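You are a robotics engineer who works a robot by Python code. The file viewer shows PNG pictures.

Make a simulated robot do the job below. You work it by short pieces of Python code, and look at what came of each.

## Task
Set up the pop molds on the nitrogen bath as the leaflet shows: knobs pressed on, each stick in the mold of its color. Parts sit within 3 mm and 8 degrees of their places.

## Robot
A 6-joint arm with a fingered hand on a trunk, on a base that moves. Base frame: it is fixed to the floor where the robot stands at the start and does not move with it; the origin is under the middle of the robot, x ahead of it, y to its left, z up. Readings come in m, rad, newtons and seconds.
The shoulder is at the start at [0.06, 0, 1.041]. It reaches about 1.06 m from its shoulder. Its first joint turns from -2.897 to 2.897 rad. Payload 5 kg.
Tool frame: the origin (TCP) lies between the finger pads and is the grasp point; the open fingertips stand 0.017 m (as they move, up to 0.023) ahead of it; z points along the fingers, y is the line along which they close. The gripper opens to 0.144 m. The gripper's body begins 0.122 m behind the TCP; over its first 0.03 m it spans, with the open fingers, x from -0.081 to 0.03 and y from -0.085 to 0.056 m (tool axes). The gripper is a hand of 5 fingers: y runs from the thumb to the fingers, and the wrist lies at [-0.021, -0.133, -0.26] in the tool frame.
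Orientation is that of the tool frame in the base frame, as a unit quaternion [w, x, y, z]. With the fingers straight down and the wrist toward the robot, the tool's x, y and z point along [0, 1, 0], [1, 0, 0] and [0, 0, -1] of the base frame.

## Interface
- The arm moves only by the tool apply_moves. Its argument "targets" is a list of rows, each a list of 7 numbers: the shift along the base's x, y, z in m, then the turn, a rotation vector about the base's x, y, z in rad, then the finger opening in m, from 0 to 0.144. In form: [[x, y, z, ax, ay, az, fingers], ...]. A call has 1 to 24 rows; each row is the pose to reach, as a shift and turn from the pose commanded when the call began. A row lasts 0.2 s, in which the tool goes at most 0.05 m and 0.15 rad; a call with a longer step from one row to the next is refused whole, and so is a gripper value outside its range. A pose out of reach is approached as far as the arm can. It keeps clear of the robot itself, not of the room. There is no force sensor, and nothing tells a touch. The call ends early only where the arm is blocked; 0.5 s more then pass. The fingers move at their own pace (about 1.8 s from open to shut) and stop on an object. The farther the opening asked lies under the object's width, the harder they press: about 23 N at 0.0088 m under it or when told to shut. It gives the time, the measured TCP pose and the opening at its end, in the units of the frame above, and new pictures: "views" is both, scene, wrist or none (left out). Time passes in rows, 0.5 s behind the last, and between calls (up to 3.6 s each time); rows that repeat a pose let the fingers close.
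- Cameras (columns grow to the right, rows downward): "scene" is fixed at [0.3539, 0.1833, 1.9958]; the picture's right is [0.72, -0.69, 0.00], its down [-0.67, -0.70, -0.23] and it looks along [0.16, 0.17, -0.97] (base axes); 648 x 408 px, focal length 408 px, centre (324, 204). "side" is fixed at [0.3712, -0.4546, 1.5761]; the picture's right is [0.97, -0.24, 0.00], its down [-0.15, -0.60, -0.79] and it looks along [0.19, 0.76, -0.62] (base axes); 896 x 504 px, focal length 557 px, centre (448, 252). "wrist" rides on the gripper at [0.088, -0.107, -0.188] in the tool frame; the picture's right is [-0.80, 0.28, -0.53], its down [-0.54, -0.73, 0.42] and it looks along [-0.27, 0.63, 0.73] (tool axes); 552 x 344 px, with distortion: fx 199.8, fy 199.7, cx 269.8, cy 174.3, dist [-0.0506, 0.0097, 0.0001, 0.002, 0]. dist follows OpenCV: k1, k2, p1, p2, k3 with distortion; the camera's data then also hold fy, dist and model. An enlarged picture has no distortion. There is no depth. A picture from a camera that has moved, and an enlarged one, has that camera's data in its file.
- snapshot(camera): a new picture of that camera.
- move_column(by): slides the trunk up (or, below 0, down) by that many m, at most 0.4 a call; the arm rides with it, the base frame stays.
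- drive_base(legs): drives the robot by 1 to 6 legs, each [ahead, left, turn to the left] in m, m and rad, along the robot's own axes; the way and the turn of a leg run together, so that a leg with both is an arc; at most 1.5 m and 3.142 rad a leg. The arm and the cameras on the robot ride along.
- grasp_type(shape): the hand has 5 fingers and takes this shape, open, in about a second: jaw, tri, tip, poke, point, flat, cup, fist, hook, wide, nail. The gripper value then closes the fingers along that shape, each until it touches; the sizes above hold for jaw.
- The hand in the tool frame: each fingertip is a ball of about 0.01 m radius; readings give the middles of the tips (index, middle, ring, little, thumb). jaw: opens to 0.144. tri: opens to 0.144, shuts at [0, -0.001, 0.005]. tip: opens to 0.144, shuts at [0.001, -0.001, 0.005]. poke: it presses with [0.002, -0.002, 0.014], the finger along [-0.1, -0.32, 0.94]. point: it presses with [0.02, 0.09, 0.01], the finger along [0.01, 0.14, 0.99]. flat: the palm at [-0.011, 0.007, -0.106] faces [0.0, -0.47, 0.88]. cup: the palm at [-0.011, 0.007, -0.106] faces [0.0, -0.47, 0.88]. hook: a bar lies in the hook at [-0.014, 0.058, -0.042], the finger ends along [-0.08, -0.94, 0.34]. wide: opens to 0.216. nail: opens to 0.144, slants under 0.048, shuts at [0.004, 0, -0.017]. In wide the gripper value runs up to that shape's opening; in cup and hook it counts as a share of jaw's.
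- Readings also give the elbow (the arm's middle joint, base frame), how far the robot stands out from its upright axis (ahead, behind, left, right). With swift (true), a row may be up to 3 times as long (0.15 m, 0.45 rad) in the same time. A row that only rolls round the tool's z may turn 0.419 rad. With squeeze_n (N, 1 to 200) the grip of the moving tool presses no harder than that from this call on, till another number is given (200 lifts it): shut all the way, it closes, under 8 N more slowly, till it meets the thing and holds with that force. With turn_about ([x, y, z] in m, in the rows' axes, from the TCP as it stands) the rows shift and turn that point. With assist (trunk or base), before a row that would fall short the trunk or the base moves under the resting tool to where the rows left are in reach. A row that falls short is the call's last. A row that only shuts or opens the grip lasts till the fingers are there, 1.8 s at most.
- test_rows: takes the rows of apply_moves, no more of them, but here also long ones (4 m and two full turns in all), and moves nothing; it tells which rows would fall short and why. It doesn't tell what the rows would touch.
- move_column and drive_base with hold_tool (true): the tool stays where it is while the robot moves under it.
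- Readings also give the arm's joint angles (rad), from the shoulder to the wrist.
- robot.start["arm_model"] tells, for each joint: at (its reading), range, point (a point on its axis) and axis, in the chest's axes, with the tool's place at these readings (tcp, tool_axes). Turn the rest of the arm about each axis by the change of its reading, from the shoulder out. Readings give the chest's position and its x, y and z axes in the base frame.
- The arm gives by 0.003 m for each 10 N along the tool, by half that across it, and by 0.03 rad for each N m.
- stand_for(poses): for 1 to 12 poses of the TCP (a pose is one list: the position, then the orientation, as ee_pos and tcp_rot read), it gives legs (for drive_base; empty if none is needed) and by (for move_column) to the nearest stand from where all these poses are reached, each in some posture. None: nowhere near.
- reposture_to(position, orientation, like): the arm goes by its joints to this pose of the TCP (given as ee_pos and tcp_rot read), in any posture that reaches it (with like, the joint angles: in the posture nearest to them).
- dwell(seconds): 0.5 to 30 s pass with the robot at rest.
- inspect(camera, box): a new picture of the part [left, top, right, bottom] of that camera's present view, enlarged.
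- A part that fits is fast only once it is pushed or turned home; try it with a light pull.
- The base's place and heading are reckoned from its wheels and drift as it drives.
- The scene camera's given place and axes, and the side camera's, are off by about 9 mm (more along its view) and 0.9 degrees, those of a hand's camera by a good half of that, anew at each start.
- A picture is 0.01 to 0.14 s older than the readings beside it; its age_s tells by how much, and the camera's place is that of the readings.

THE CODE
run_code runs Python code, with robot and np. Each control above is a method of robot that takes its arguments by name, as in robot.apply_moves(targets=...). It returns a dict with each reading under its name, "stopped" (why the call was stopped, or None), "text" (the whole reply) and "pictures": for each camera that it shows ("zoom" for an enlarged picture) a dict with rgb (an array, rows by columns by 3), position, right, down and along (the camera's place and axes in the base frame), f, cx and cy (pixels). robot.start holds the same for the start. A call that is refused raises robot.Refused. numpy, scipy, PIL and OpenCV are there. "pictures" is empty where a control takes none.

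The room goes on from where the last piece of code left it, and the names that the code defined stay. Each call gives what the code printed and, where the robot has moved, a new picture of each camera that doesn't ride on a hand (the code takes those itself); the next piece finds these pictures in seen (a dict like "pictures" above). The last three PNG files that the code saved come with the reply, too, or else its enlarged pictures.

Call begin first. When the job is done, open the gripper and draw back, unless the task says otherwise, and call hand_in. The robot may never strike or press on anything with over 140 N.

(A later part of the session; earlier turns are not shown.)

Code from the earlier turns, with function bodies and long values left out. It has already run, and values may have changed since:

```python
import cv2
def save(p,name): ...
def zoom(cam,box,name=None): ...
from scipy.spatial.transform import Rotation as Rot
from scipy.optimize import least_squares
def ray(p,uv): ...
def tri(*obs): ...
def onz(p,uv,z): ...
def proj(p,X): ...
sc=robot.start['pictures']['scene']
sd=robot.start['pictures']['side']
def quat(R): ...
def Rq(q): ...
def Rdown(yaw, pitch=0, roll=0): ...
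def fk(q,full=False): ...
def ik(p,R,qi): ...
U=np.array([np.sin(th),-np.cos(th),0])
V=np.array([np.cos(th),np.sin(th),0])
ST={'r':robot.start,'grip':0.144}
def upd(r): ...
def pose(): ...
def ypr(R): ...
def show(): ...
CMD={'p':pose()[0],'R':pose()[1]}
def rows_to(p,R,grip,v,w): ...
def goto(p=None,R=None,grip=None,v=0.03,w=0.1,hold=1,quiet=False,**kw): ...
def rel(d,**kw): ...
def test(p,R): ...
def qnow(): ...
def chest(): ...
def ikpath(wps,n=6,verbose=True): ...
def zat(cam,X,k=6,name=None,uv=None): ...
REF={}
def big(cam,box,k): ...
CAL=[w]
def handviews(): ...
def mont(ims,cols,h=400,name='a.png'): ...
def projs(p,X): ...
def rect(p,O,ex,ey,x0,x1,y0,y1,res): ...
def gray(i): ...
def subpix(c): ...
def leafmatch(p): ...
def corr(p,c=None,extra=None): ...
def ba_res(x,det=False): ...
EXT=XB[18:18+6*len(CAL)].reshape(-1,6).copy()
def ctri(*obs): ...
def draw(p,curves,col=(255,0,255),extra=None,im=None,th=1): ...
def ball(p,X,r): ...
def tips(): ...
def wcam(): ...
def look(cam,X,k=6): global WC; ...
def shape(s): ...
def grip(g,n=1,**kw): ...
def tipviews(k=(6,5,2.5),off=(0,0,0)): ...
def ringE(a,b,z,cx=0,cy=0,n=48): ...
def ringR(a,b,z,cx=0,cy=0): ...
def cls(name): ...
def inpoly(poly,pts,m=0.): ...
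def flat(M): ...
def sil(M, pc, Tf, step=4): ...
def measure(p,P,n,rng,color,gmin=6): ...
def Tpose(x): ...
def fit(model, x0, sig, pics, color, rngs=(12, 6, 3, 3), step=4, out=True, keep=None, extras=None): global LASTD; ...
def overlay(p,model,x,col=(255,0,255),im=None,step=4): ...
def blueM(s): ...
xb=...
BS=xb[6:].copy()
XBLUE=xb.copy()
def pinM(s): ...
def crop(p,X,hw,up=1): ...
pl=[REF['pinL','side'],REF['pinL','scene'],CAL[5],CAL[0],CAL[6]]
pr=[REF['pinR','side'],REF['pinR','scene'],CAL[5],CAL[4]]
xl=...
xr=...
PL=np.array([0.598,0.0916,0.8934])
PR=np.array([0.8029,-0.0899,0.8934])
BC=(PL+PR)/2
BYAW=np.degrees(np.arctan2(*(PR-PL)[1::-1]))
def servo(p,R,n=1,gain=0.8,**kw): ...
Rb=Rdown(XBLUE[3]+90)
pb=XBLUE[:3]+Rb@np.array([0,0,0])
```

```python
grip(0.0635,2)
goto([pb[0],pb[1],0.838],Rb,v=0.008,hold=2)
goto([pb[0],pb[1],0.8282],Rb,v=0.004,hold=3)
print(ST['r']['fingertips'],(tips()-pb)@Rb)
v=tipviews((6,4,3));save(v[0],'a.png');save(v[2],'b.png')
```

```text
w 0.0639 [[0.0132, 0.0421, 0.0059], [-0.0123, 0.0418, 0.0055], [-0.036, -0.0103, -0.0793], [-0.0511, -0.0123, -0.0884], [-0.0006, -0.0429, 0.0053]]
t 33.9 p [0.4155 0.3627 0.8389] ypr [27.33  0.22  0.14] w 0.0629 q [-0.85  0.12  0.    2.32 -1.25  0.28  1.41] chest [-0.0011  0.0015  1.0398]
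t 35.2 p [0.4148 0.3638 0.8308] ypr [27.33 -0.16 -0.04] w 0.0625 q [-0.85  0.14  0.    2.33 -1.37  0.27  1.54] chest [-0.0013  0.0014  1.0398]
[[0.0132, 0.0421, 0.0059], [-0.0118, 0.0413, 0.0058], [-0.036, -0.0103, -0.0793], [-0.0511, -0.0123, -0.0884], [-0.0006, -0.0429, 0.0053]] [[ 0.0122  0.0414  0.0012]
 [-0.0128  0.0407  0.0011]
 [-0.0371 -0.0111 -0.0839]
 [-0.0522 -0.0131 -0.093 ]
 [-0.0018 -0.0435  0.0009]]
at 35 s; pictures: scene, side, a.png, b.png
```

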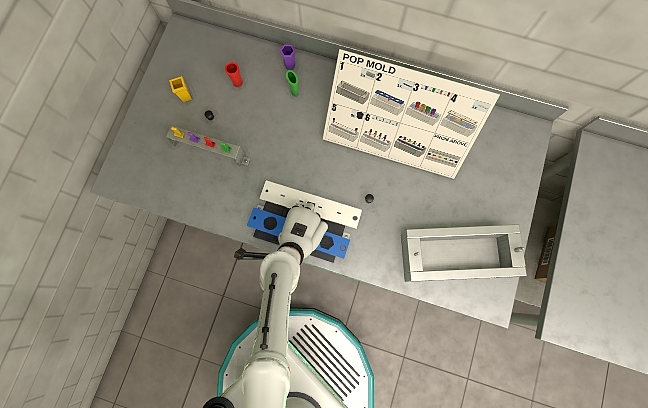

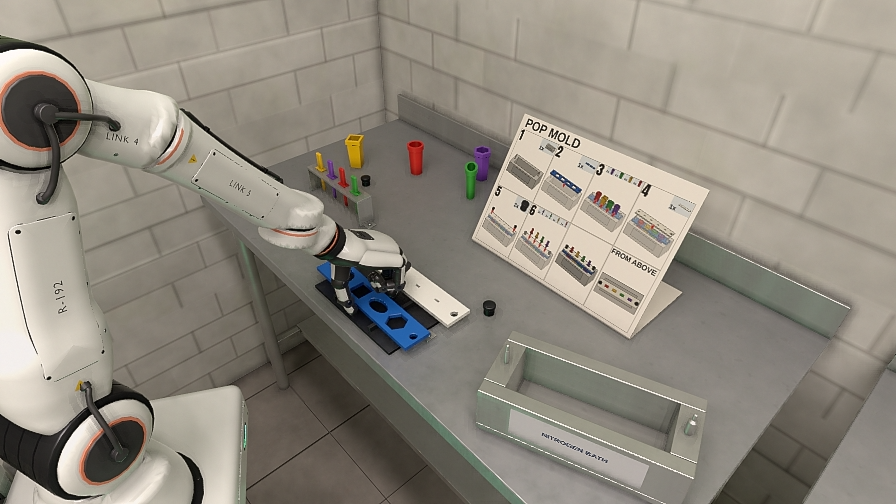

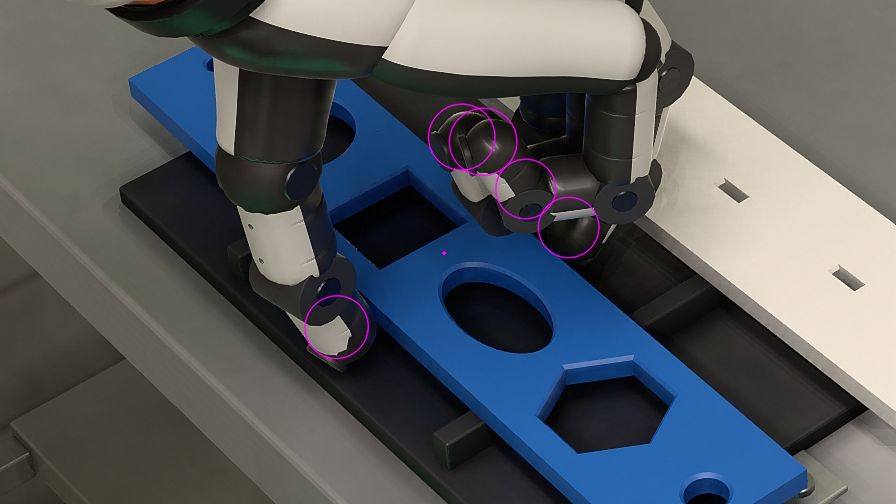

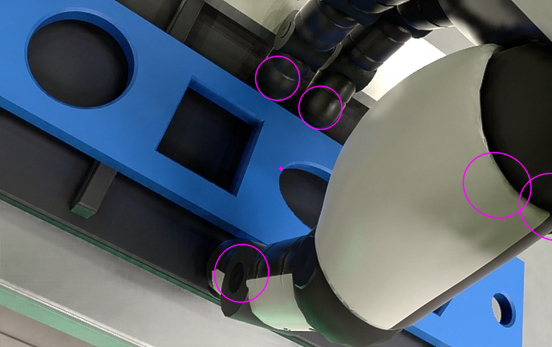

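```python
def intool(x):
    p,R=pose();Ro=Rot.from_euler('ZYX',x[3:6],degrees=True).as_matrix();return R.T@(x[:3]-p),R.T@Ro
def fromtool(g,x,pR=None):
    p,R=pose() if pR is None else pR;x=np.array(x,float).copy();x[:3]=p+R@g[0];x[3:6]=Rot.from_matrix(R@g[1]).as_euler('ZYX',degrees=True);return x
def ends(x,h=0.1369): T=Tpose(x);return T(np.array([[-h,0,0],[h,0,0.]]))
def platepics(x,k=6):
    T=Tpose(x);return [look(c,T(np.array([s,0,0.])),k) for s in(-0.1,0.1) for c in('side','scene')]
SG=[.003]*3+[1,1,2]+[0]*12
pp=platepics(XBLUE);x=fit(blueM,XBLUE,SG,pp,'blue')
w=look('wrist',pb,2);xw=fit(blueM,XBLUE,SG,[w],'blue');print((xw-x)[:6],intool(xw)[0],intool(x)[0])
save(pp[3],'a.png');save(pp[2],'b.png')
```

```text
fit [  0.4148   0.3651   0.8262 -62.813   -0.1133   0.0241   0.2995   0.0578   0.0084   0.1369   0.0049   0.0072   0.058    0.0199   0.0179   0.0244   0.0138
   0.0217] [(318, 0.12), (230, 0.27), (493, 0.1), (220, 0.41)]
fit [  0.4136   0.3653   0.8272 -62.7339   0.1065  -0.0853   0.2995   0.0578   0.0084   0.1369   0.0049   0.0072   0.058    0.0199   0.0179   0.0244   0.0138
   0.0217] [(347, 0.1)]
[-0.0012  0.0002  0.0009  0.0791  0.2198 -0.1094] [ 0.0019 -0.0004  0.0036] [0.0012 0.0006 0.0046]
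at 35 s; pictures: a.png, b.png
```

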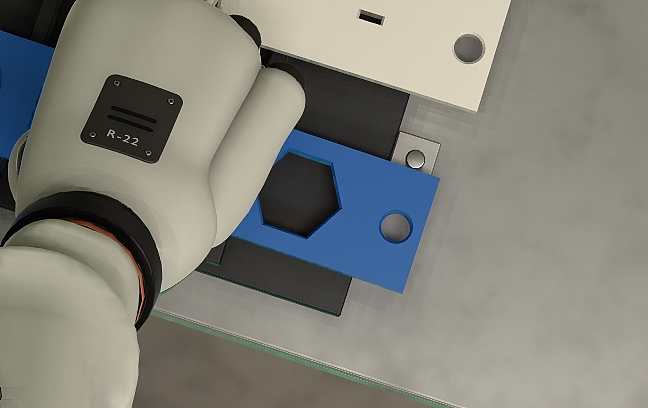

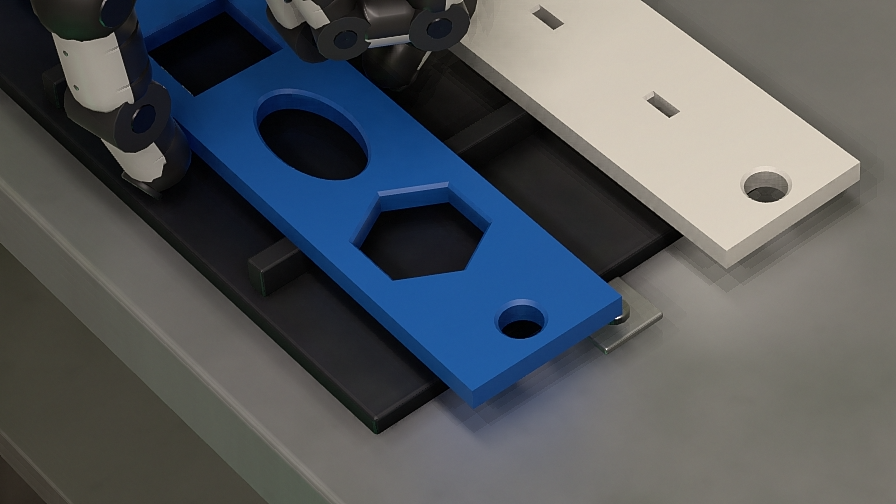

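```python
rel([0,0,-0.0013],hold=2)
grip(0.0,2,squeeze_n=16);show()
rel([0,0,0.02],v=0.005,hold=2);print(ST['r']['fingertips'])
x0=XBLUE.copy();x0[2]+=0.02
pp=platepics(x0);x=fit(blueM,x0,[.003]*3+[2,2,5]+[0]*12,pp,'blue',rngs=(20,12,6,3,3));print(intool(x))
save(overlay(pp[0],blueM,x),'a.png');save(overlay(pp[2],blueM,x),'b.png')
```

```text
t 35.9 p [0.4163 0.3646 0.8289] ypr [27.33 -0.12 -0.2 ] w 0.0632 q [-0.85  0.14  0.    2.33 -1.39  0.27  1.55] chest [-0.0013  0.0014  1.0398]
w 0.053 [[0.012, 0.0362, 0.0046], [-0.0123, 0.0373, 0.0052], [-0.0353, -0.0091, -0.0888], [-0.0524, -0.0093, -0.097], [0.0006, -0.037, 0.0047]]
t 37.4 p [0.4164 0.3643 0.8268] ypr [27.48  0.    0.  ] w 0.053 q [-0.85  0.14  0.    2.33 -1.38  0.26  1.55] chest [-0.0012  0.0015  1.0398]
t 38.8 p [0.4151 0.3631 0.8471] ypr [27.33  0.16  0.04] w 0.0528 q [-0.85  0.1   0.    2.32 -1.17  0.29  1.31] chest [-0.0011  0.0015  1.0397]
[[0.0115, 0.0371, 0.0052], [-0.0123, 0.0373, 0.0052], [-0.0355, -0.0072, -0.0931], [-0.0525, -0.0078, -0.1002], [0.0006, -0.037, 0.0047]]
fit [  0.4165   0.365    0.8457 -62.7274   0.2728  -0.3206   0.2995   0.0578   0.0084   0.1369   0.0049   0.0072   0.058    0.0199   0.0179   0.0244   0.0138
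   0.0217] [(305, 0.11), (232, 0.23), (482, 0.11), (223, 0.36)]
(array([0.0011, 0.0021, 0.0014]), array([[-1.    , -0.0009, -0.0041],
       [-0.0009,  1.    ,  0.0028],
       [ 0.0041,  0.0028, -1.    ]]))
at 39 s; pictures: scene, side, a.png, b.png
```

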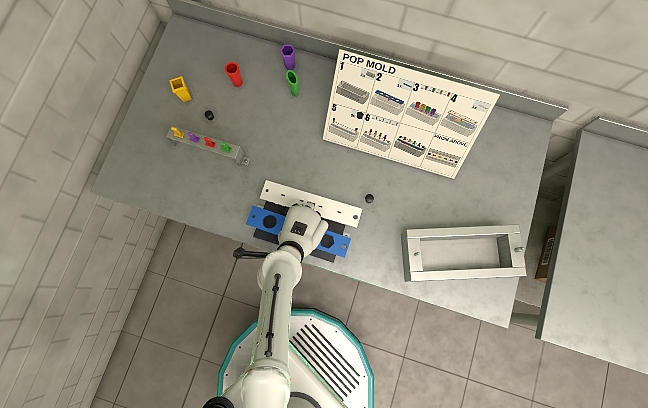

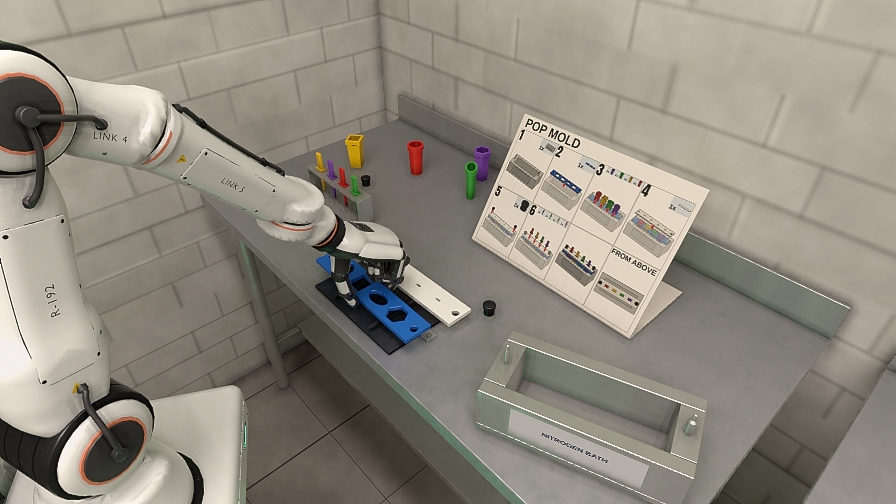

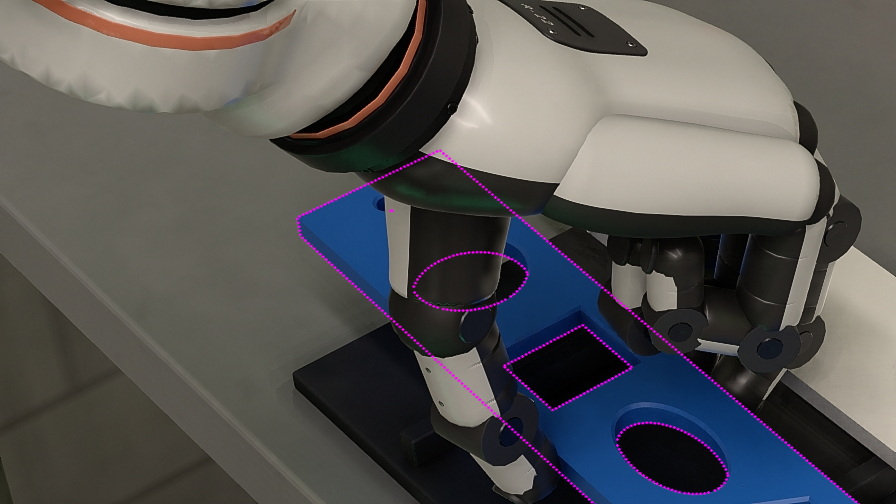

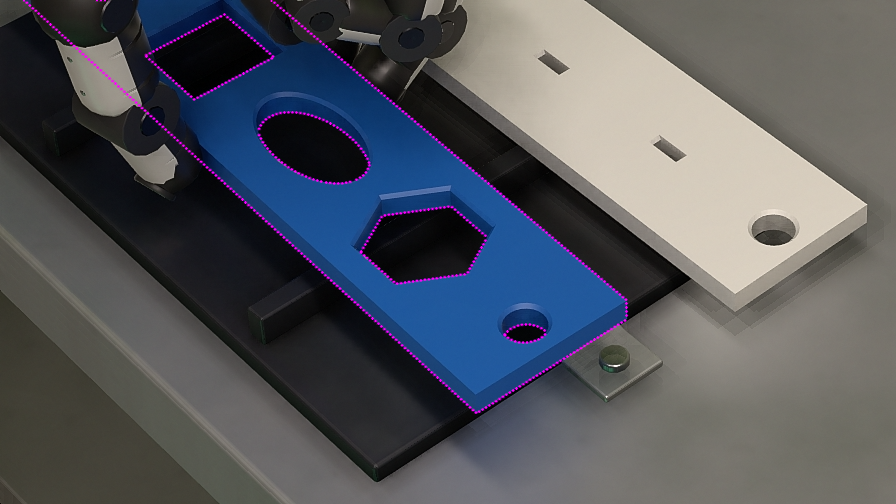

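```python
def Rx_(x): return Rot.from_euler('ZYX',x[3:6],degrees=True).as_matrix()
def carry(xn,xt,gain=1.,rot=True,**kw):
    # move so that the held thing goes from pose xn to pose xt
    dR=Rot.from_rotvec(Rot.from_matrix(Rx_(xt)@Rx_(xn).T).as_rotvec()*gain*rot).as_matrix()
    p=xn[:3]+(np.array(xt[:3])-xn[:3])*gain+dR@(CMD['p']-xn[:3])
    return goto(p,dR@CMD['R'],**kw)
g=intool(x)
rel([0,0,0.16],v=0.025)
xt=np.r_[BC[:2],1.0,BYAW,0,0,BS];carry(fromtool(g,x),xt,v=0.025,w=0.05)
xt[2]=0.952;carry(fromtool(g,x),xt,v=0.015,hold=3)
x0=fromtool(g,x);pp=platepics(x0);x=fit(blueM,x0,[.003]*3+[2,2,5]+[0]*12,pp,'blue',rngs=(20,12,6,3,3));print((x-xt)[:6],ends(x)-[PL,PR])
mont([overlay(p,blueM,x,step=10) for p in pp],2,400)
```

```text
t 40.7 p [0.4158 0.3634 1.0064] ypr [27.33  0.06  0.1 ] w 0.0533 q [-0.85 -0.15  0.    2.14 -0.58  0.68  0.48] chest [-0.0012  0.0014  1.0397]
t 45.8 p [ 0.6982 -0.0016  1.0019] ypr [48.16 -0.14 -0.68] w 0.0527 q [ 0.2   0.39  0.    1.5   0.35  1.17 -1.66] chest [0.0014 0.0005 1.04  ]
t 47.3 p [ 0.7    -0.0013  0.9528] ypr [48.67  0.    0.  ] w 0.0528 q [ 0.2   0.44  0.    1.55  0.42  1.09 -1.72] chest [0.0015 0.0005 1.04  ]
fit [  0.699    0.0009   0.9524 -41.9645   0.1084  -0.3265   0.2995   0.0578   0.0084   0.1369   0.0049   0.0072   0.058    0.0199   0.0179   0.0244   0.0138
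   0.0217] [(488, 0.18), (415, 0.26), (642, 0.16), (151, 0.35)]
[-0.0014  0.      0.0004 -0.43    0.1084 -0.3265] [[-0.0008  0.0008  0.0592]
 [-0.0021 -0.0008  0.0587]]
at 47 s; pictures: scene, side, a.png
```

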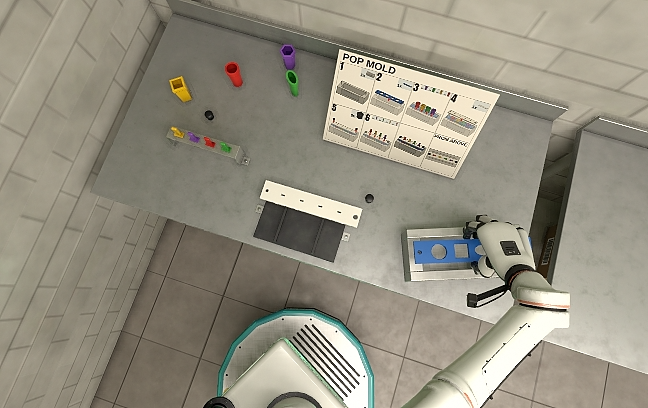

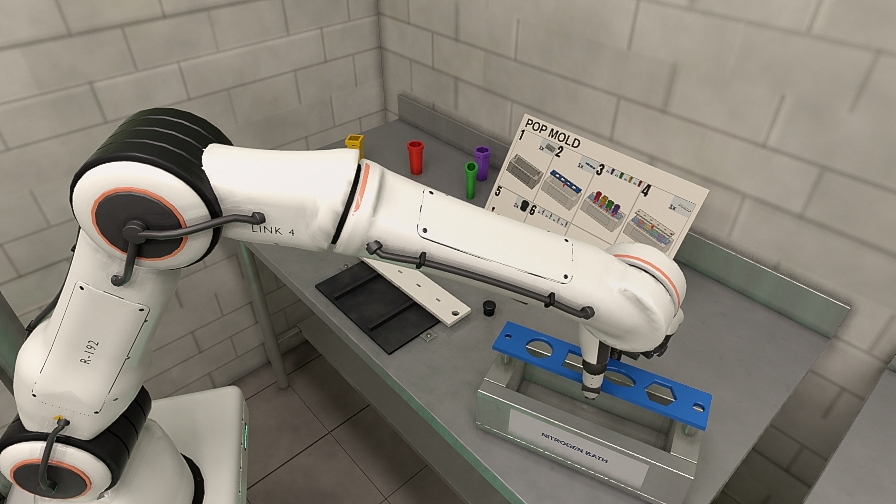

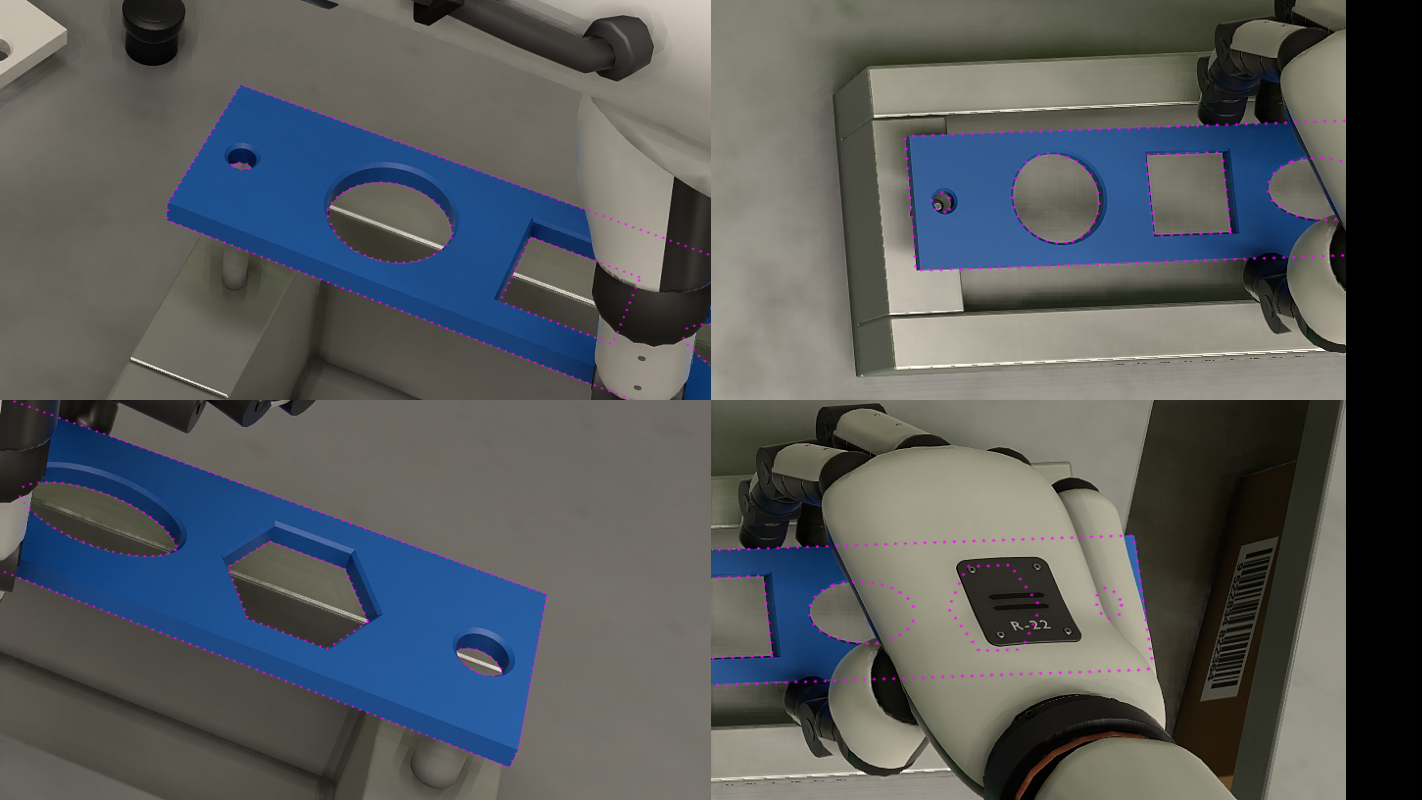

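```python
def mblue(x0):
    global pp
    pp=platepics(x0);x=fit(blueM,x0,[.003]*3+[2,2,5]+[0]*12,pp,'blue',rngs=(12,6,3,3),out=False);print('err',(ends(x)-[PL,PR]).ravel(),'ang',x[3]-BYAW,x[4:6]);return x
xt[2]=0.945;carry(x,xt,v=0.004,hold=3);x=mblue(xt)
xt[2]=0.934
if np.abs((ends(x)-[PL,PR])[:,:2]).max()<0.0015:
    carry(x,xt,v=0.003,hold=3);x=mblue(xt)
mont([overlay(p,blueM,x,step=10) for p in pp[:3]],2,400)
```

```text
t 48.4 p [ 0.7019 -0.0002  0.9466] ypr [49.14 -0.44 -0.2 ] w 0.0528 q [ 0.2   0.45  0.    1.55  0.44  1.08 -1.74] chest [0.0015 0.0005 1.04  ]
err [0.0007 0.0006 0.0519 0.001  0.0007 0.0515] ang 0.06476595280722108 [0.0819 0.1235]
t 49.9 p [ 0.7016 -0.0006  0.9366] ypr [49.14 -0.44 -0.2 ] w 0.0528 q [ 0.21  0.46  0.    1.56  0.46  1.06 -1.76] chest [0.0015 0.0005 1.04  ]
err [-0.0006 -0.0004  0.0412 -0.0004 -0.0002  0.0408] ang 0.04434337831412449 [0.0706 0.1201]
at 50 s; pictures: scene, side, a.png
```

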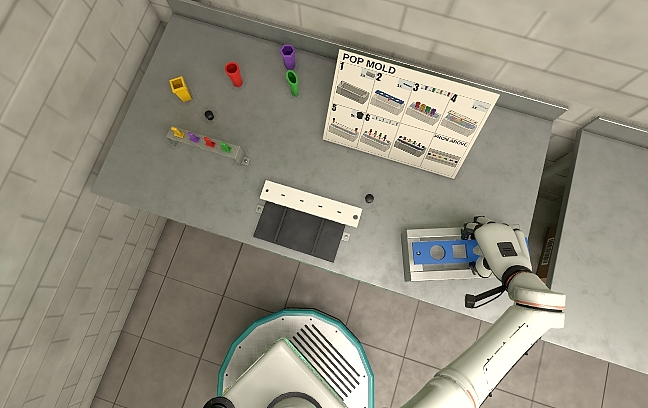

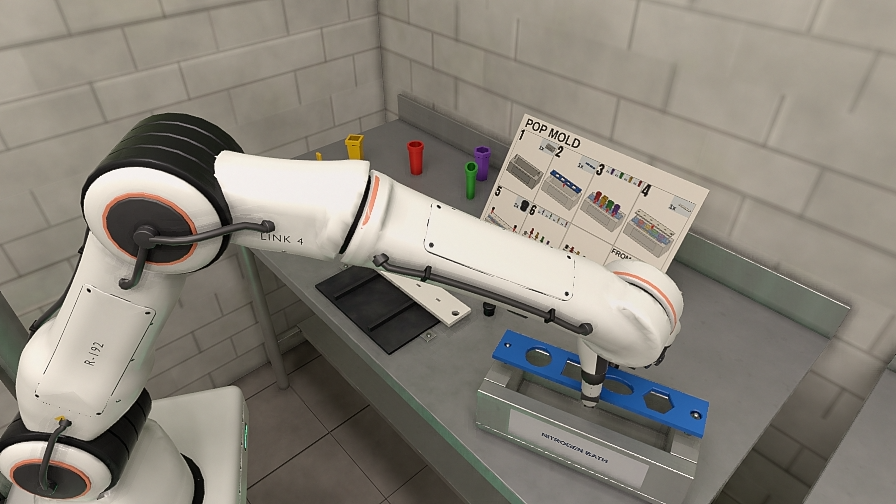

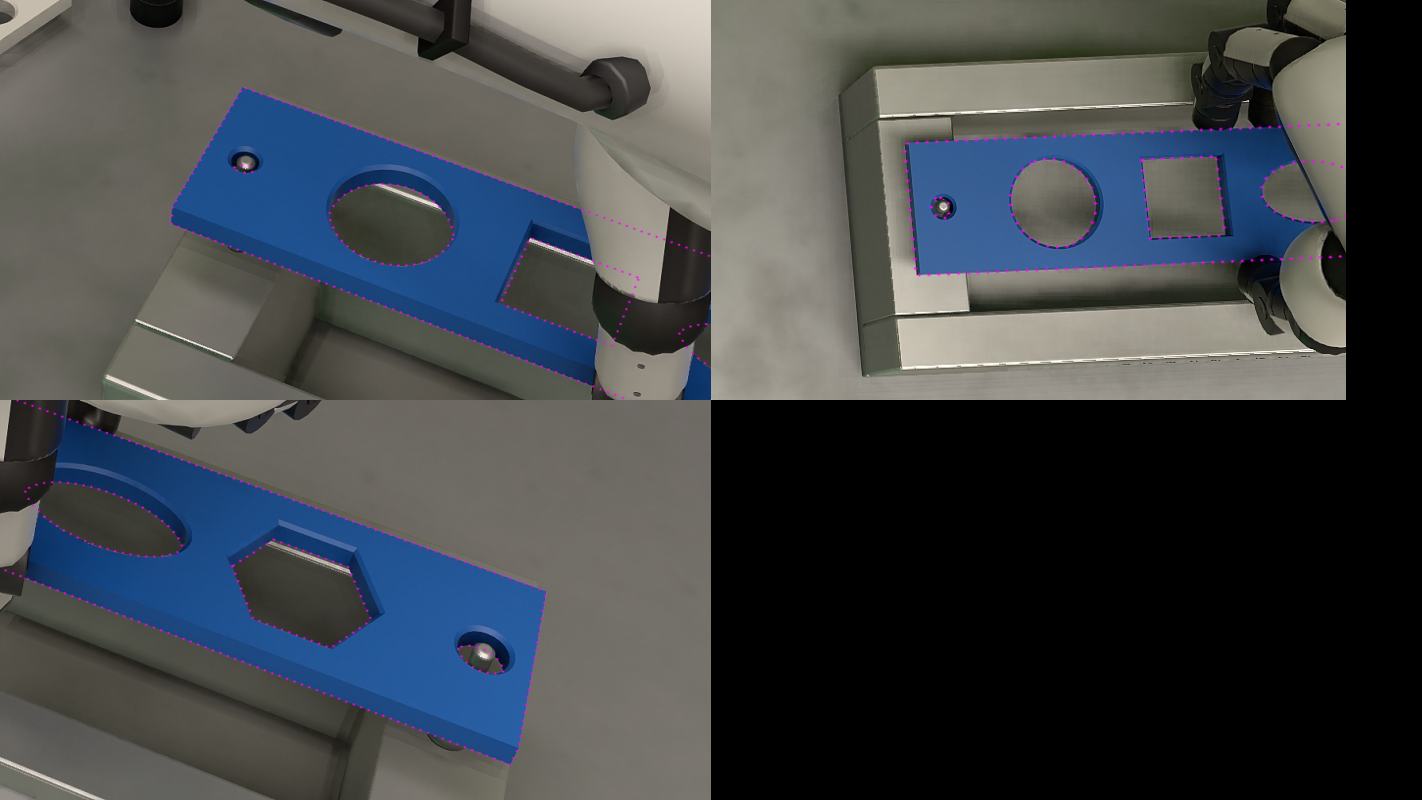

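```python
rel([0.0002,0.0001,-0.014],v=0.003,hold=3);xt[2]=0.920;x=mblue(xt)
rel([0,0,-0.0115],v=0.003,hold=3);xt[2]=0.909;x=mblue(xt);print(ST['r']['fingertips'])
save(look('side',BC,6),'a.png');save(look('wrist',BC,3),'b.png')
```

```text
t 51.6 p [ 0.7028 -0.0011  0.9216] ypr [49.14 -0.44 -0.2 ] w 0.0529 q [ 0.2   0.48  0.    1.58  0.48  1.03 -1.78] chest [0.0015 0.0005 1.04  ]
err [0.0002 0.0003 0.0263 0.0002 0.0001 0.0262] ang -0.03931265745730883 [0.0115 0.1549]
t 53.1 p [ 0.7016 -0.0016  0.9099] ypr [49.04 -0.62 -0.01] w 0.0528 q [ 0.21  0.49  0.    1.59  0.5   1.01 -1.79] chest [0.0015 0.0005 1.04  ]
err [-0.0006 -0.0007  0.0163  0.0001  0.      0.0143] ang 0.20083913155639976 [0.4303 0.162 ]
[[0.0117, 0.0358, 0.0052], [-0.0125, 0.0359, 0.0046], [-0.0355, -0.0072, -0.0931], [-0.0525, -0.0078, -0.1002], [0.0002, -0.037, 0.003]]
at 53 s; pictures: scene, side, a.png, b.png
```

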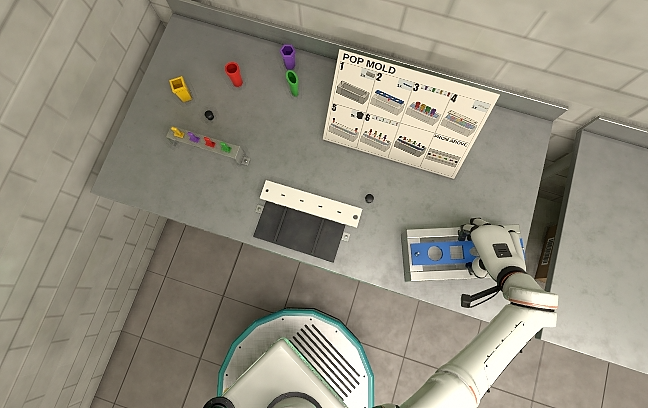

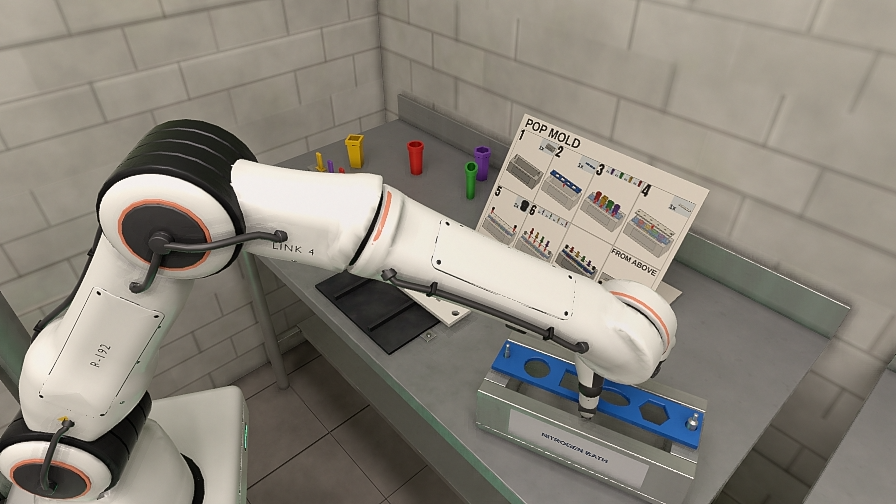

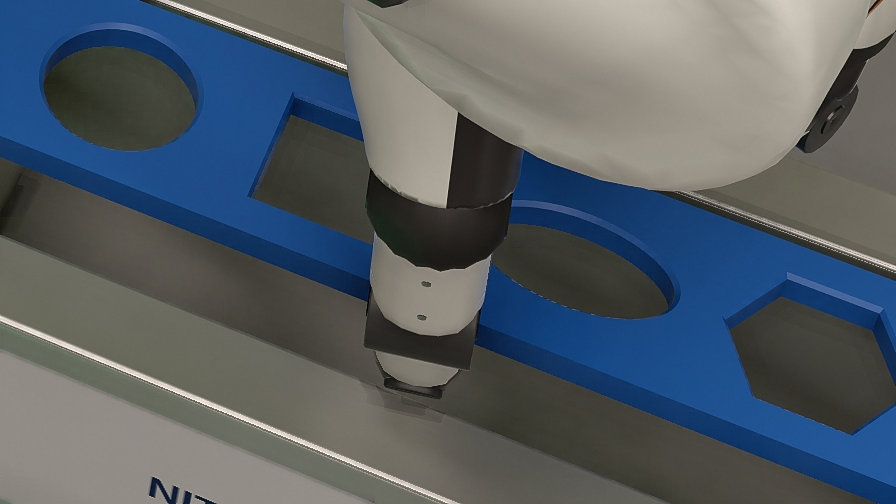

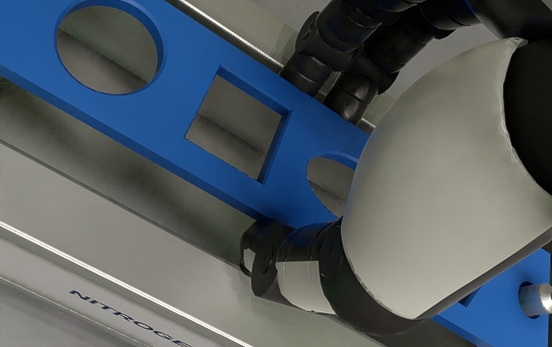

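```python
grip(0.062,3)
rel([0,0,0.02],v=0.005)
rel([0,0,0.09],v=0.03,hold=2)
xt[2]=0.9016;x=mblue(xt)
mont([overlay(p,blueM,x,step=10) for p in pp],2,400)
```

```text
w 0.0607 [[0.012, 0.0412, 0.0052], [-0.0132, 0.0411, 0.0061], [-0.0355, -0.0072, -0.0931], [-0.0525, -0.0078, -0.1002], [-0.0001, -0.04, 0.0042]]
t 56.2 p [ 0.7015 -0.0017  0.9291] ypr [49.14 -0.4  -0.09] w 0.0622 q [ 0.21  0.47  0.    1.57  0.47  1.05 -1.76] chest [0.0014 0.0005 1.04  ]
t 57.4 p [ 0.7003 -0.0021  1.0205] ypr [49.14 -0.4  -0.09] w 0.0622 q [ 0.21  0.39  0.    1.45  0.32  1.23 -1.67] chest [0.0014 0.0005 1.04  ]
err [0.0002 0.0002 0.0082 0.0004 0.0003 0.0084] ang 0.03859459708709778 [-0.0261 -0.1853]
at 57 s; pictures: scene, side, a.png
```

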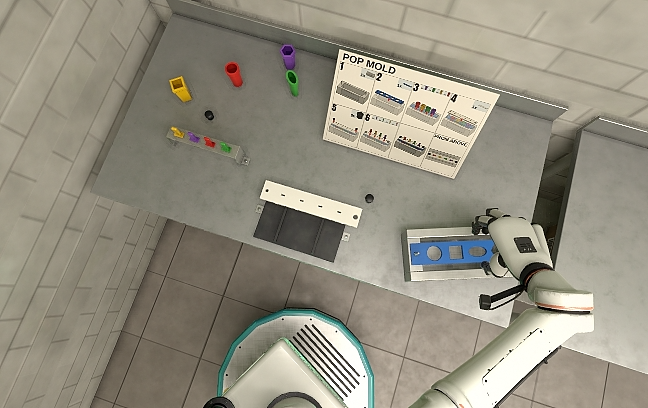

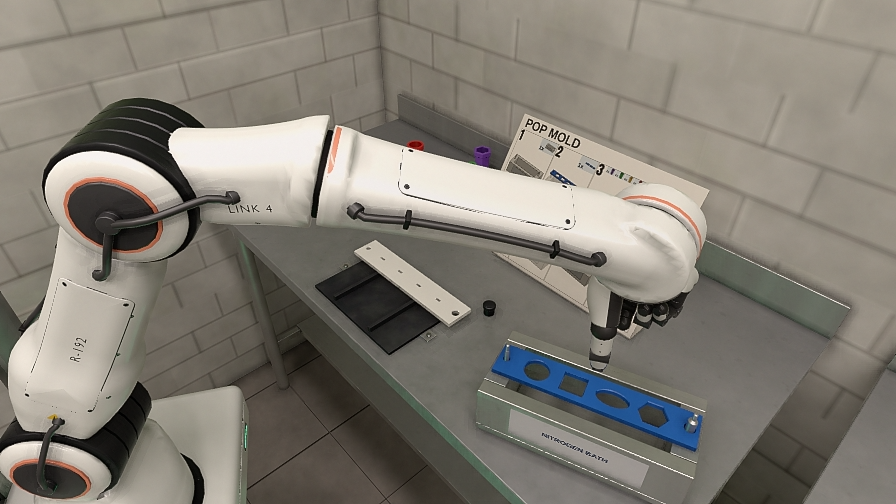

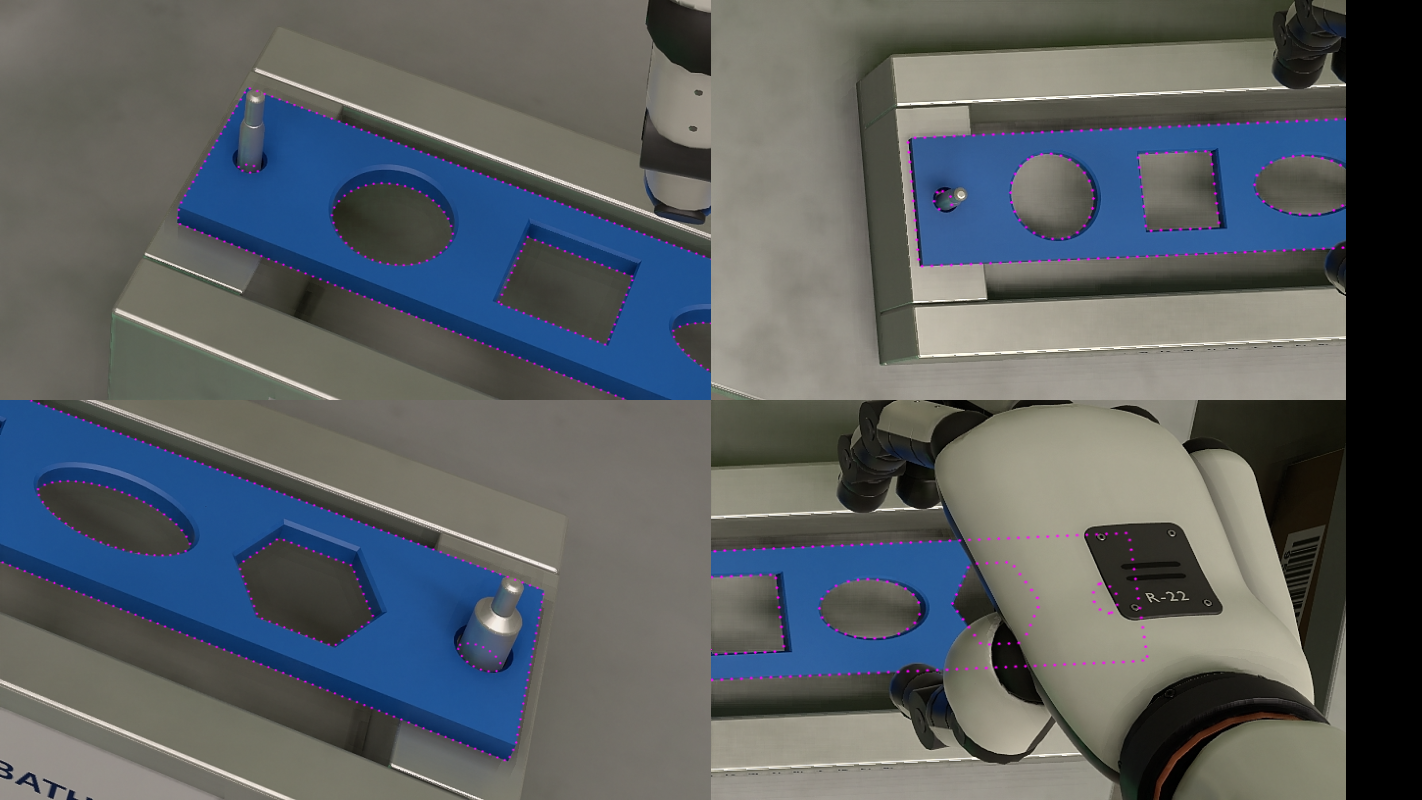

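```python
XSEAT=x.copy()
def moldM(kind):
    def M(s):
        a,b,hc,e1,e2,H=s
        if kind in('red','yellow','purple'): b=a
        def rg(e,z):
            if kind=='yellow': return ringR(a-e,b-e,z)
            if kind=='purple': return ringE(a-e*1.155,b-e*1.155,z,n=6)
            if kind=='green' and e>0.0035: return ringE(a-e,(b-e1)*(a-e)/(a-e1),z)
            return ringE(a-e,b-e,z)
        return {'solids':[np.r_[rg(0,0),rg(0,-hc)],np.r_[rg(e1,-hc),rg(e2,-H)]]}
    return M
MM={k:moldM(k) for k in('red','yellow','green','purple')}
XM={}
ini={'red':([0.6119,0.8619,0.883,0,0,0,0.022,0.022,0.012,0.003,0.007,0.083],'red'),'yellow':([0.46,0.9404,0.883,-30,0,0,0.02,0.02,0.012,0.003,0.006,0.083],'yel'),
'green':([0.7218,0.7137,0.883,65,0,0,0.026,0.016,0.012,0.003,0.008,0.083],'pg'),'purple':([0.773,0.7878,0.883,-45,0,0,0.024,0.024,0.012,0.003,0.006,0.083],'pg')}
ims=[]
for k,(x0,n) in ini.items():
    ps=[REF[n,'side'],REF[n,'scene'],CAL[0],CAL[1],CAL[6]]
    XM[k]=fit(MM[k],x0,[.002]*3+[0 if k=='red' else 15,0,0]+[.002,.002 if k=='green' else 0,.002,.0004,.002,.002],ps,k,rngs=(14,10,6,3,3),step=3)
    ims+=[overlay(crop(p,XM[k][:3]-[0,0,0.04],hw),MM[k],XM[k],col=(0,255,255),step=6) for p,hw in zip(ps[:2],(130,100))]
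mont(ims,4,300)
```

```text
fit [0.611  0.8632 0.8815 0.     0.     0.     0.0218 0.022  0.0122 0.0027 0.006  0.0842] [(179, 0.13), (133, 0.24), (83, 0.42), (107, 0.14), (82, 0.16)]
fit [  0.4591   0.9394   0.8814 -24.8295   0.       0.       0.0198   0.02     0.0118   0.0026   0.0056   0.0835] [(186, 0.15), (147, 0.2), (61, 0.74), (75, 0.09), (74, 0.23)]
fit [ 0.7211  0.713   0.8818 71.7784  0.      0.      0.0263  0.0158  0.0121  0.003   0.0069  0.0844] [(178, 0.2), (107, 0.25), (67, 0.19), (79, 0.09), (67, 0.2)]
fit [  0.7733   0.7893   0.882  -46.4612   0.       0.       0.0238   0.024    0.0118   0.0025   0.0056   0.0843] [(150, 0.18), (114, 0.23), (64, 0.39), (81, 0.2), (51, 0.2)]
at 57 s; pictures: a.png
```

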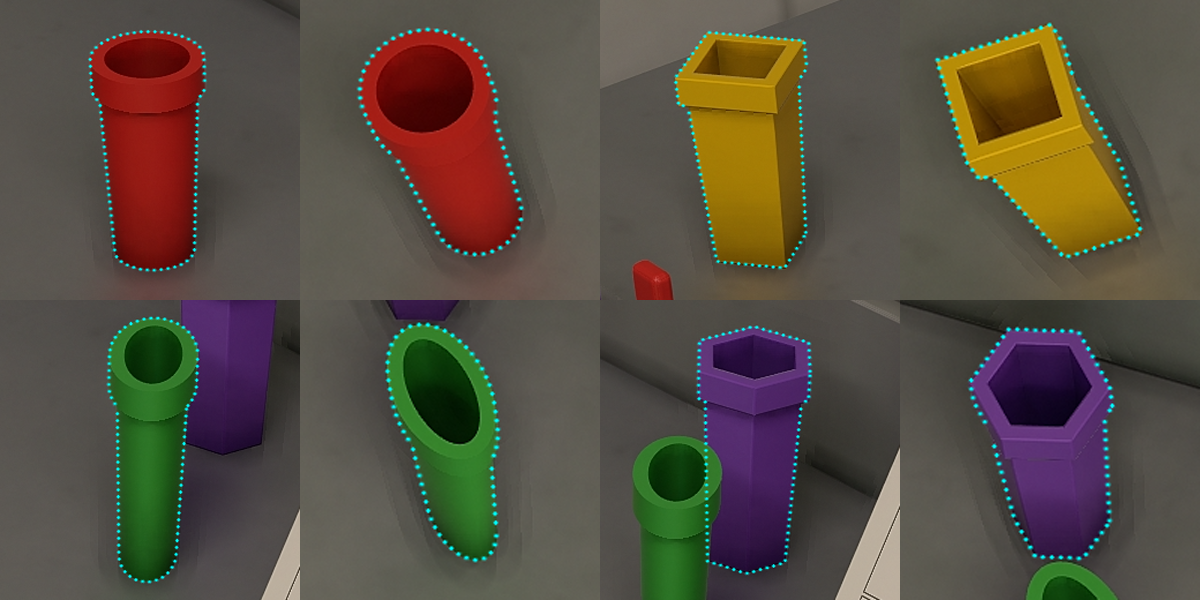

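```python
def rbox(a,b,z,r):
    t=np.linspace(0,np.pi/2,4);o=[]
    for k,(sx,sy) in enumerate([(1,1),(-1,1),(-1,-1),(1,-1)]): o+=[[sx*(a-r)+r*np.cos(u+k*np.pi/2),sy*(b-r)+r*np.sin(u+k*np.pi/2),z] for u in t]
    return np.array(o)
def stickM(s):
    # origin: underside of the flange
    fa,fb,ft,ha,hb,hh,ba,bb,bl,tl,ta=s;r=0.002
    return {'solids':[np.r_[rbox(fa,fb,0,.0006),rbox(fa,fb,ft,.0006)],np.r_[rbox(ha,hb,ft,r),rbox(ha,hb,hh-r,r),rbox(ha-.0006,hb-.0006,hh-.0006,r-.0006),rbox(ha-r,hb-r,hh,1e-4)],np.r_[ringR(ba,bb,0),ringR(ba,bb,-bl+tl),ringR(ta,bb*0.6,-bl)]]}
XS={};ims=[]
for k,p0 in (('yellow',(0.3596,0.8188)),('purple',(0.3833,0.7744)),('red',(0.4073,0.7307)),('green',(0.4303,0.6851))):
    ps=[REF['sticks','side'],REF['sticks','scene'],CAL[0],CAL[1]]
    XS[k]=fit(stickM,[*p0,0.873,-62,0,0,0.013,0.008,0.003,0.009,0.004,0.04,0.005,0.0012,0.06,0.004,0.003],[.002,.002,.003,5,0,0,.002,.002,.001,.002,.001,.003,.001,.0005,.006,.001,.001],ps,k,rngs=(10,8,6,3,3),step=2,keep=lambda V:(V[:,2]>-1e-4)|(V[:,2]<-0.035))
    if k in('red','purple'): ims+=[overlay(crop(p,XS[k][:3]-[0,0,0.01],hw,2),stickM,XS[k],col=(0,255,255),step=10) for p,hw in zip([ps[0],ps[2],ps[3]],(130,90,70))]
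mont(ims,3,420)
def knobM(s):
    R,hc,r,H=s
    return {'solids':[np.r_[ringE(R-.002,R-.002,0),ringE(R,R,-.002),ringE(R,R,-hc)],np.r_[ringE(r,r,-hc),ringE(r,r,-H)]]}
XK=[fit(knobM,[0.6385,0.2943,0.8215,0,0,0,0.012,0.008,0.01,0.022],[.002]*3+[0,0,0]+[.002]*4,[REF['knob1','side'],REF['knob1','scene'],CAL[2],CAL[3],CAL[5],CAL[6]],None,rngs=(6,4,3),step=2),
 fit(knobM,[0.469,0.8291,0.821,0,0,0,0.012,0.008,0.01,0.022],[.002]*3+[0,0,0]+[.002]*4,[REF['sticks','side'],REF['yel','scene'],CAL[1]],None,rngs=(6,4,3),step=2)]
for uv in [(92.5,190.5),(508.5,327.5),(553,118),(172,12)]:
    X=onz(corr(sc),uv,0.799);print(X,X@U,X@V)
print([ctri((sd,a),(sc,b))[0] for a,b in [((526,114),(339,49)),((710,190),(501,95)),((631,338),(455,180)),((473,238),(323,140))]])
```

```text
fit [  0.3599   0.8178   0.8677 -61.5261   0.       0.       0.0135   0.0075   0.0024   0.0076   0.0036   0.0443   0.0052   0.0013   0.0618   0.0046   0.0032] [(198, 0.09), (98, 0.2), (14, 0.77), (112, 0.16)]
fit [  0.3835   0.7738   0.8679 -61.5973   0.       0.       0.0138   0.0077   0.0021   0.0077   0.0035   0.044    0.0054   0.0012   0.0623   0.005    0.0029] [(211, 0.12), (97, 0.24), (122, 0.8), (98, 0.26)]
fit [  0.407    0.7297   0.868  -61.7339   0.       0.       0.0138   0.0078   0.002    0.0076   0.0036   0.0441   0.0052   0.0013   0.0622   0.0049   0.003 ] [(213, 0.13), (93, 0.13), (114, 0.43), (87, 0.21)]
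fit [  0.4305   0.6858   0.8679 -61.7719   0.       0.       0.0138   0.0078   0.0021   0.0074   0.0037   0.0441   0.0051   0.0012   0.0625   0.0048   0.0026] [(185, 0.08), (92, 0.21), (104, 0.38), (77, 0.21)]
fit [0.6381 0.2939 0.8222 0.     0.     0.     0.0129 0.0051 0.0108 0.0238] [(145, 0.15), (79, 0.17), (59, 0.13), (76, 0.15), (75, 0.12), (57, 0.09)]
fit [0.4691 0.8329 0.821  0.     0.     0.     0.0128 0.0069 0.0109 0.0234] [(109, 0.22), (87, 0.2), (75, 0.14)]
[0.0535 0.9    0.799 ] -0.7670492799411238 0.4737598929848881
[ 0.658  -0.2389  0.799 ] 0.5223112335014877 0.4660703006996166
[1.2422 0.0772 0.799 ] 0.5209849038686646 1.1303350734901685
[0.6237 1.2134 0.799 ] -0.7726789883847367 1.1243899435376739
[array([0.8063, 0.6015, 1.0592]), array([0.9999, 0.2272, 1.0654]), array([0.8662, 0.153 , 0.8113]), array([0.6715, 0.5235, 0.8068])]
at 57 s; pictures: a.png
```

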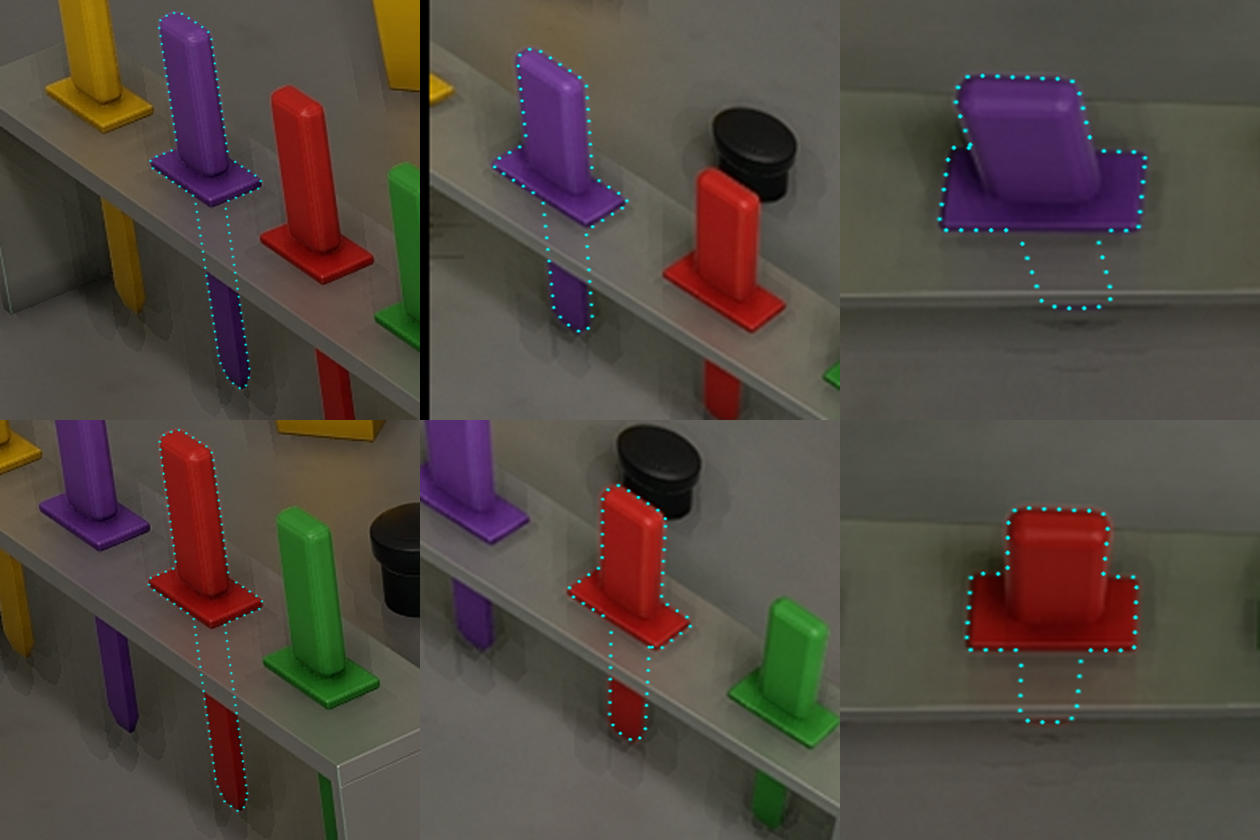

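```python
HOLE={k:Tpose(XSEAT)(np.array([[s*BS[6],0,0]]))[0] for k,s in(('red',-1.5),('yellow',-.5),('green',.5),('purple',1.5))};print(HOLE)
tg={'yel':([0.459,0.939,0.88],65),'red':([0.611,0.863,0.88],48),'pur':([0.773,0.789,0.88],43.5),'purUp':([0.773,0.789,0.98],43.5),'grn':([0.721,0.713,0.88],-18),'grnUp':([0.721,0.713,0.98],-18),
'pinR':([0.803,-0.09,0.95],20),'purP':([0.766,-0.057,0.915],48.5),'purPUp':([0.766,-0.057,1.03],48.5),'redP':([0.635,0.059,0.915],48.5),'white':([0.502,0.40,0.828],28),'sy':([0.36,0.818,0.9],28),'k1':([0.638,0.294,0.815],28),'k2':([0.469,0.833,0.815],28)}
for u0,v0,hz in ((-0.13,0.13,1.12),(-0.16,0.13,1.14)):
    B=U*u0+V*v0;Rb_=Rot.from_euler('z',28,degrees=True).as_matrix()
    print('u',u0,B)
    for n,(p,y) in tg.items():
        pc=Rb_.T@(np.array(p)-B-[0,0,hz]);Rc=Rb_.T@Rdown(y)
        qi=np.array([-np.arctan2(pc[1],pc[0]-0.06),0.5,0,1.2,0,1.0,0]);q,e=ik(pc,Rc,qi)
        print('  ',n,q.round(2),round(e,4))
```

```text
{'red': array([0.6357, 0.0587, 0.9017]), 'yellow': array([0.6791, 0.0203, 0.9017]), 'green': array([ 0.7225, -0.0181,  0.9017]), 'purple': array([ 0.7659, -0.0565,  0.9017])}
u -0.13 [0.0528 0.1761 0.    ]
   yel [-0.6   0.92  0.    1.16 -0.06  0.49 -0.21] 0.0
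   red [-0.41  0.96  0.    1.08 -0.23  0.53 -0.  ] 0.0
   pur [-0.2   1.24  0.    0.57 -0.14  0.8  -0.32] 0.0
   purUp [-0.2   1.2   0.    0.39 -0.23  1.05 -0.38] 0.0
   grn [-0.35  1.03  0.    0.95 -1.03  1.17  1.18] 0.0
   grnUp [-0.35  0.94  0.    0.87 -1.03  1.33  1.  ] 0.0
   pinR [ 1.04  0.82  0.    1.14  0.4   1.01 -1.54] 0.0
   purP [ 1.06  0.92  0.    1.07  0.32  1.36 -2.1 ] 0.0
   purPUp [ 1.06  0.82  0.    0.95  0.2   1.57 -2.03] 0.0
   redP [ 1.    0.46  0.    1.84  0.57  1.05 -2.22] 0.0
   white [ 0.11  0.24  0.    2.52 -0.16 -0.31  0.22] 0.0
   sy [-0.82  0.55  0.    1.74 -1.1   0.67  1.37] 0.0
   k1 [ 0.47  0.47  0.    2.18  1.83  0.34 -2.39] 0.0
   k2 [-0.65  0.82  0.    1.53 -1.13  0.52  1.36] 0.0
u -0.16 [0.0386 0.2025 0.    ]
   yel [-0.57  0.9   0.    1.25  0.03  0.41 -0.3 ] 0.0
   red [-0.37  0.95  0.    1.15 -0.16  0.46 -0.06] 0.0
   pur [-0.16  1.23  0.    0.64 -0.08  0.74 -0.37] 0.0
   purUp [-0.16  1.14  0.    0.55 -0.16  0.94 -0.4 ] 0.0
   grn [-0.31  1.03  0.    1.01 -1.03  1.09  1.22] 0.0
   grnUp [-0.31  0.91  0.    0.96 -1.01  1.24  1.05] 0.0
   pinR [ 1.07  0.94  0.    0.99  0.37  1.06 -1.55] 0.0
   purP [ 1.08  1.04  0.    0.89  0.29  1.42 -2.1 ] 0.0
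   purPUp [ 1.08  0.95  0.    0.77  0.16  1.64 -2.04] 0.0
   redP [ 1.03  0.55  0.    1.75  0.56  1.06 -2.24] 0.0
   white [ 0.2   0.31  0.    2.5  -0.28 -0.39  0.29] 0.0
   sy [-0.78  0.54  0.    1.82 -1.18  0.6   1.47] 0.0
   k1 [ 0.53  0.54  0.    2.13  1.79  0.37 -2.44] 0.0
   k2 [-0.61  0.81  0.    1.6  -1.24  0.45  1.48] 0.0
at 57 s; pictures: none, as the robot has not moved
```

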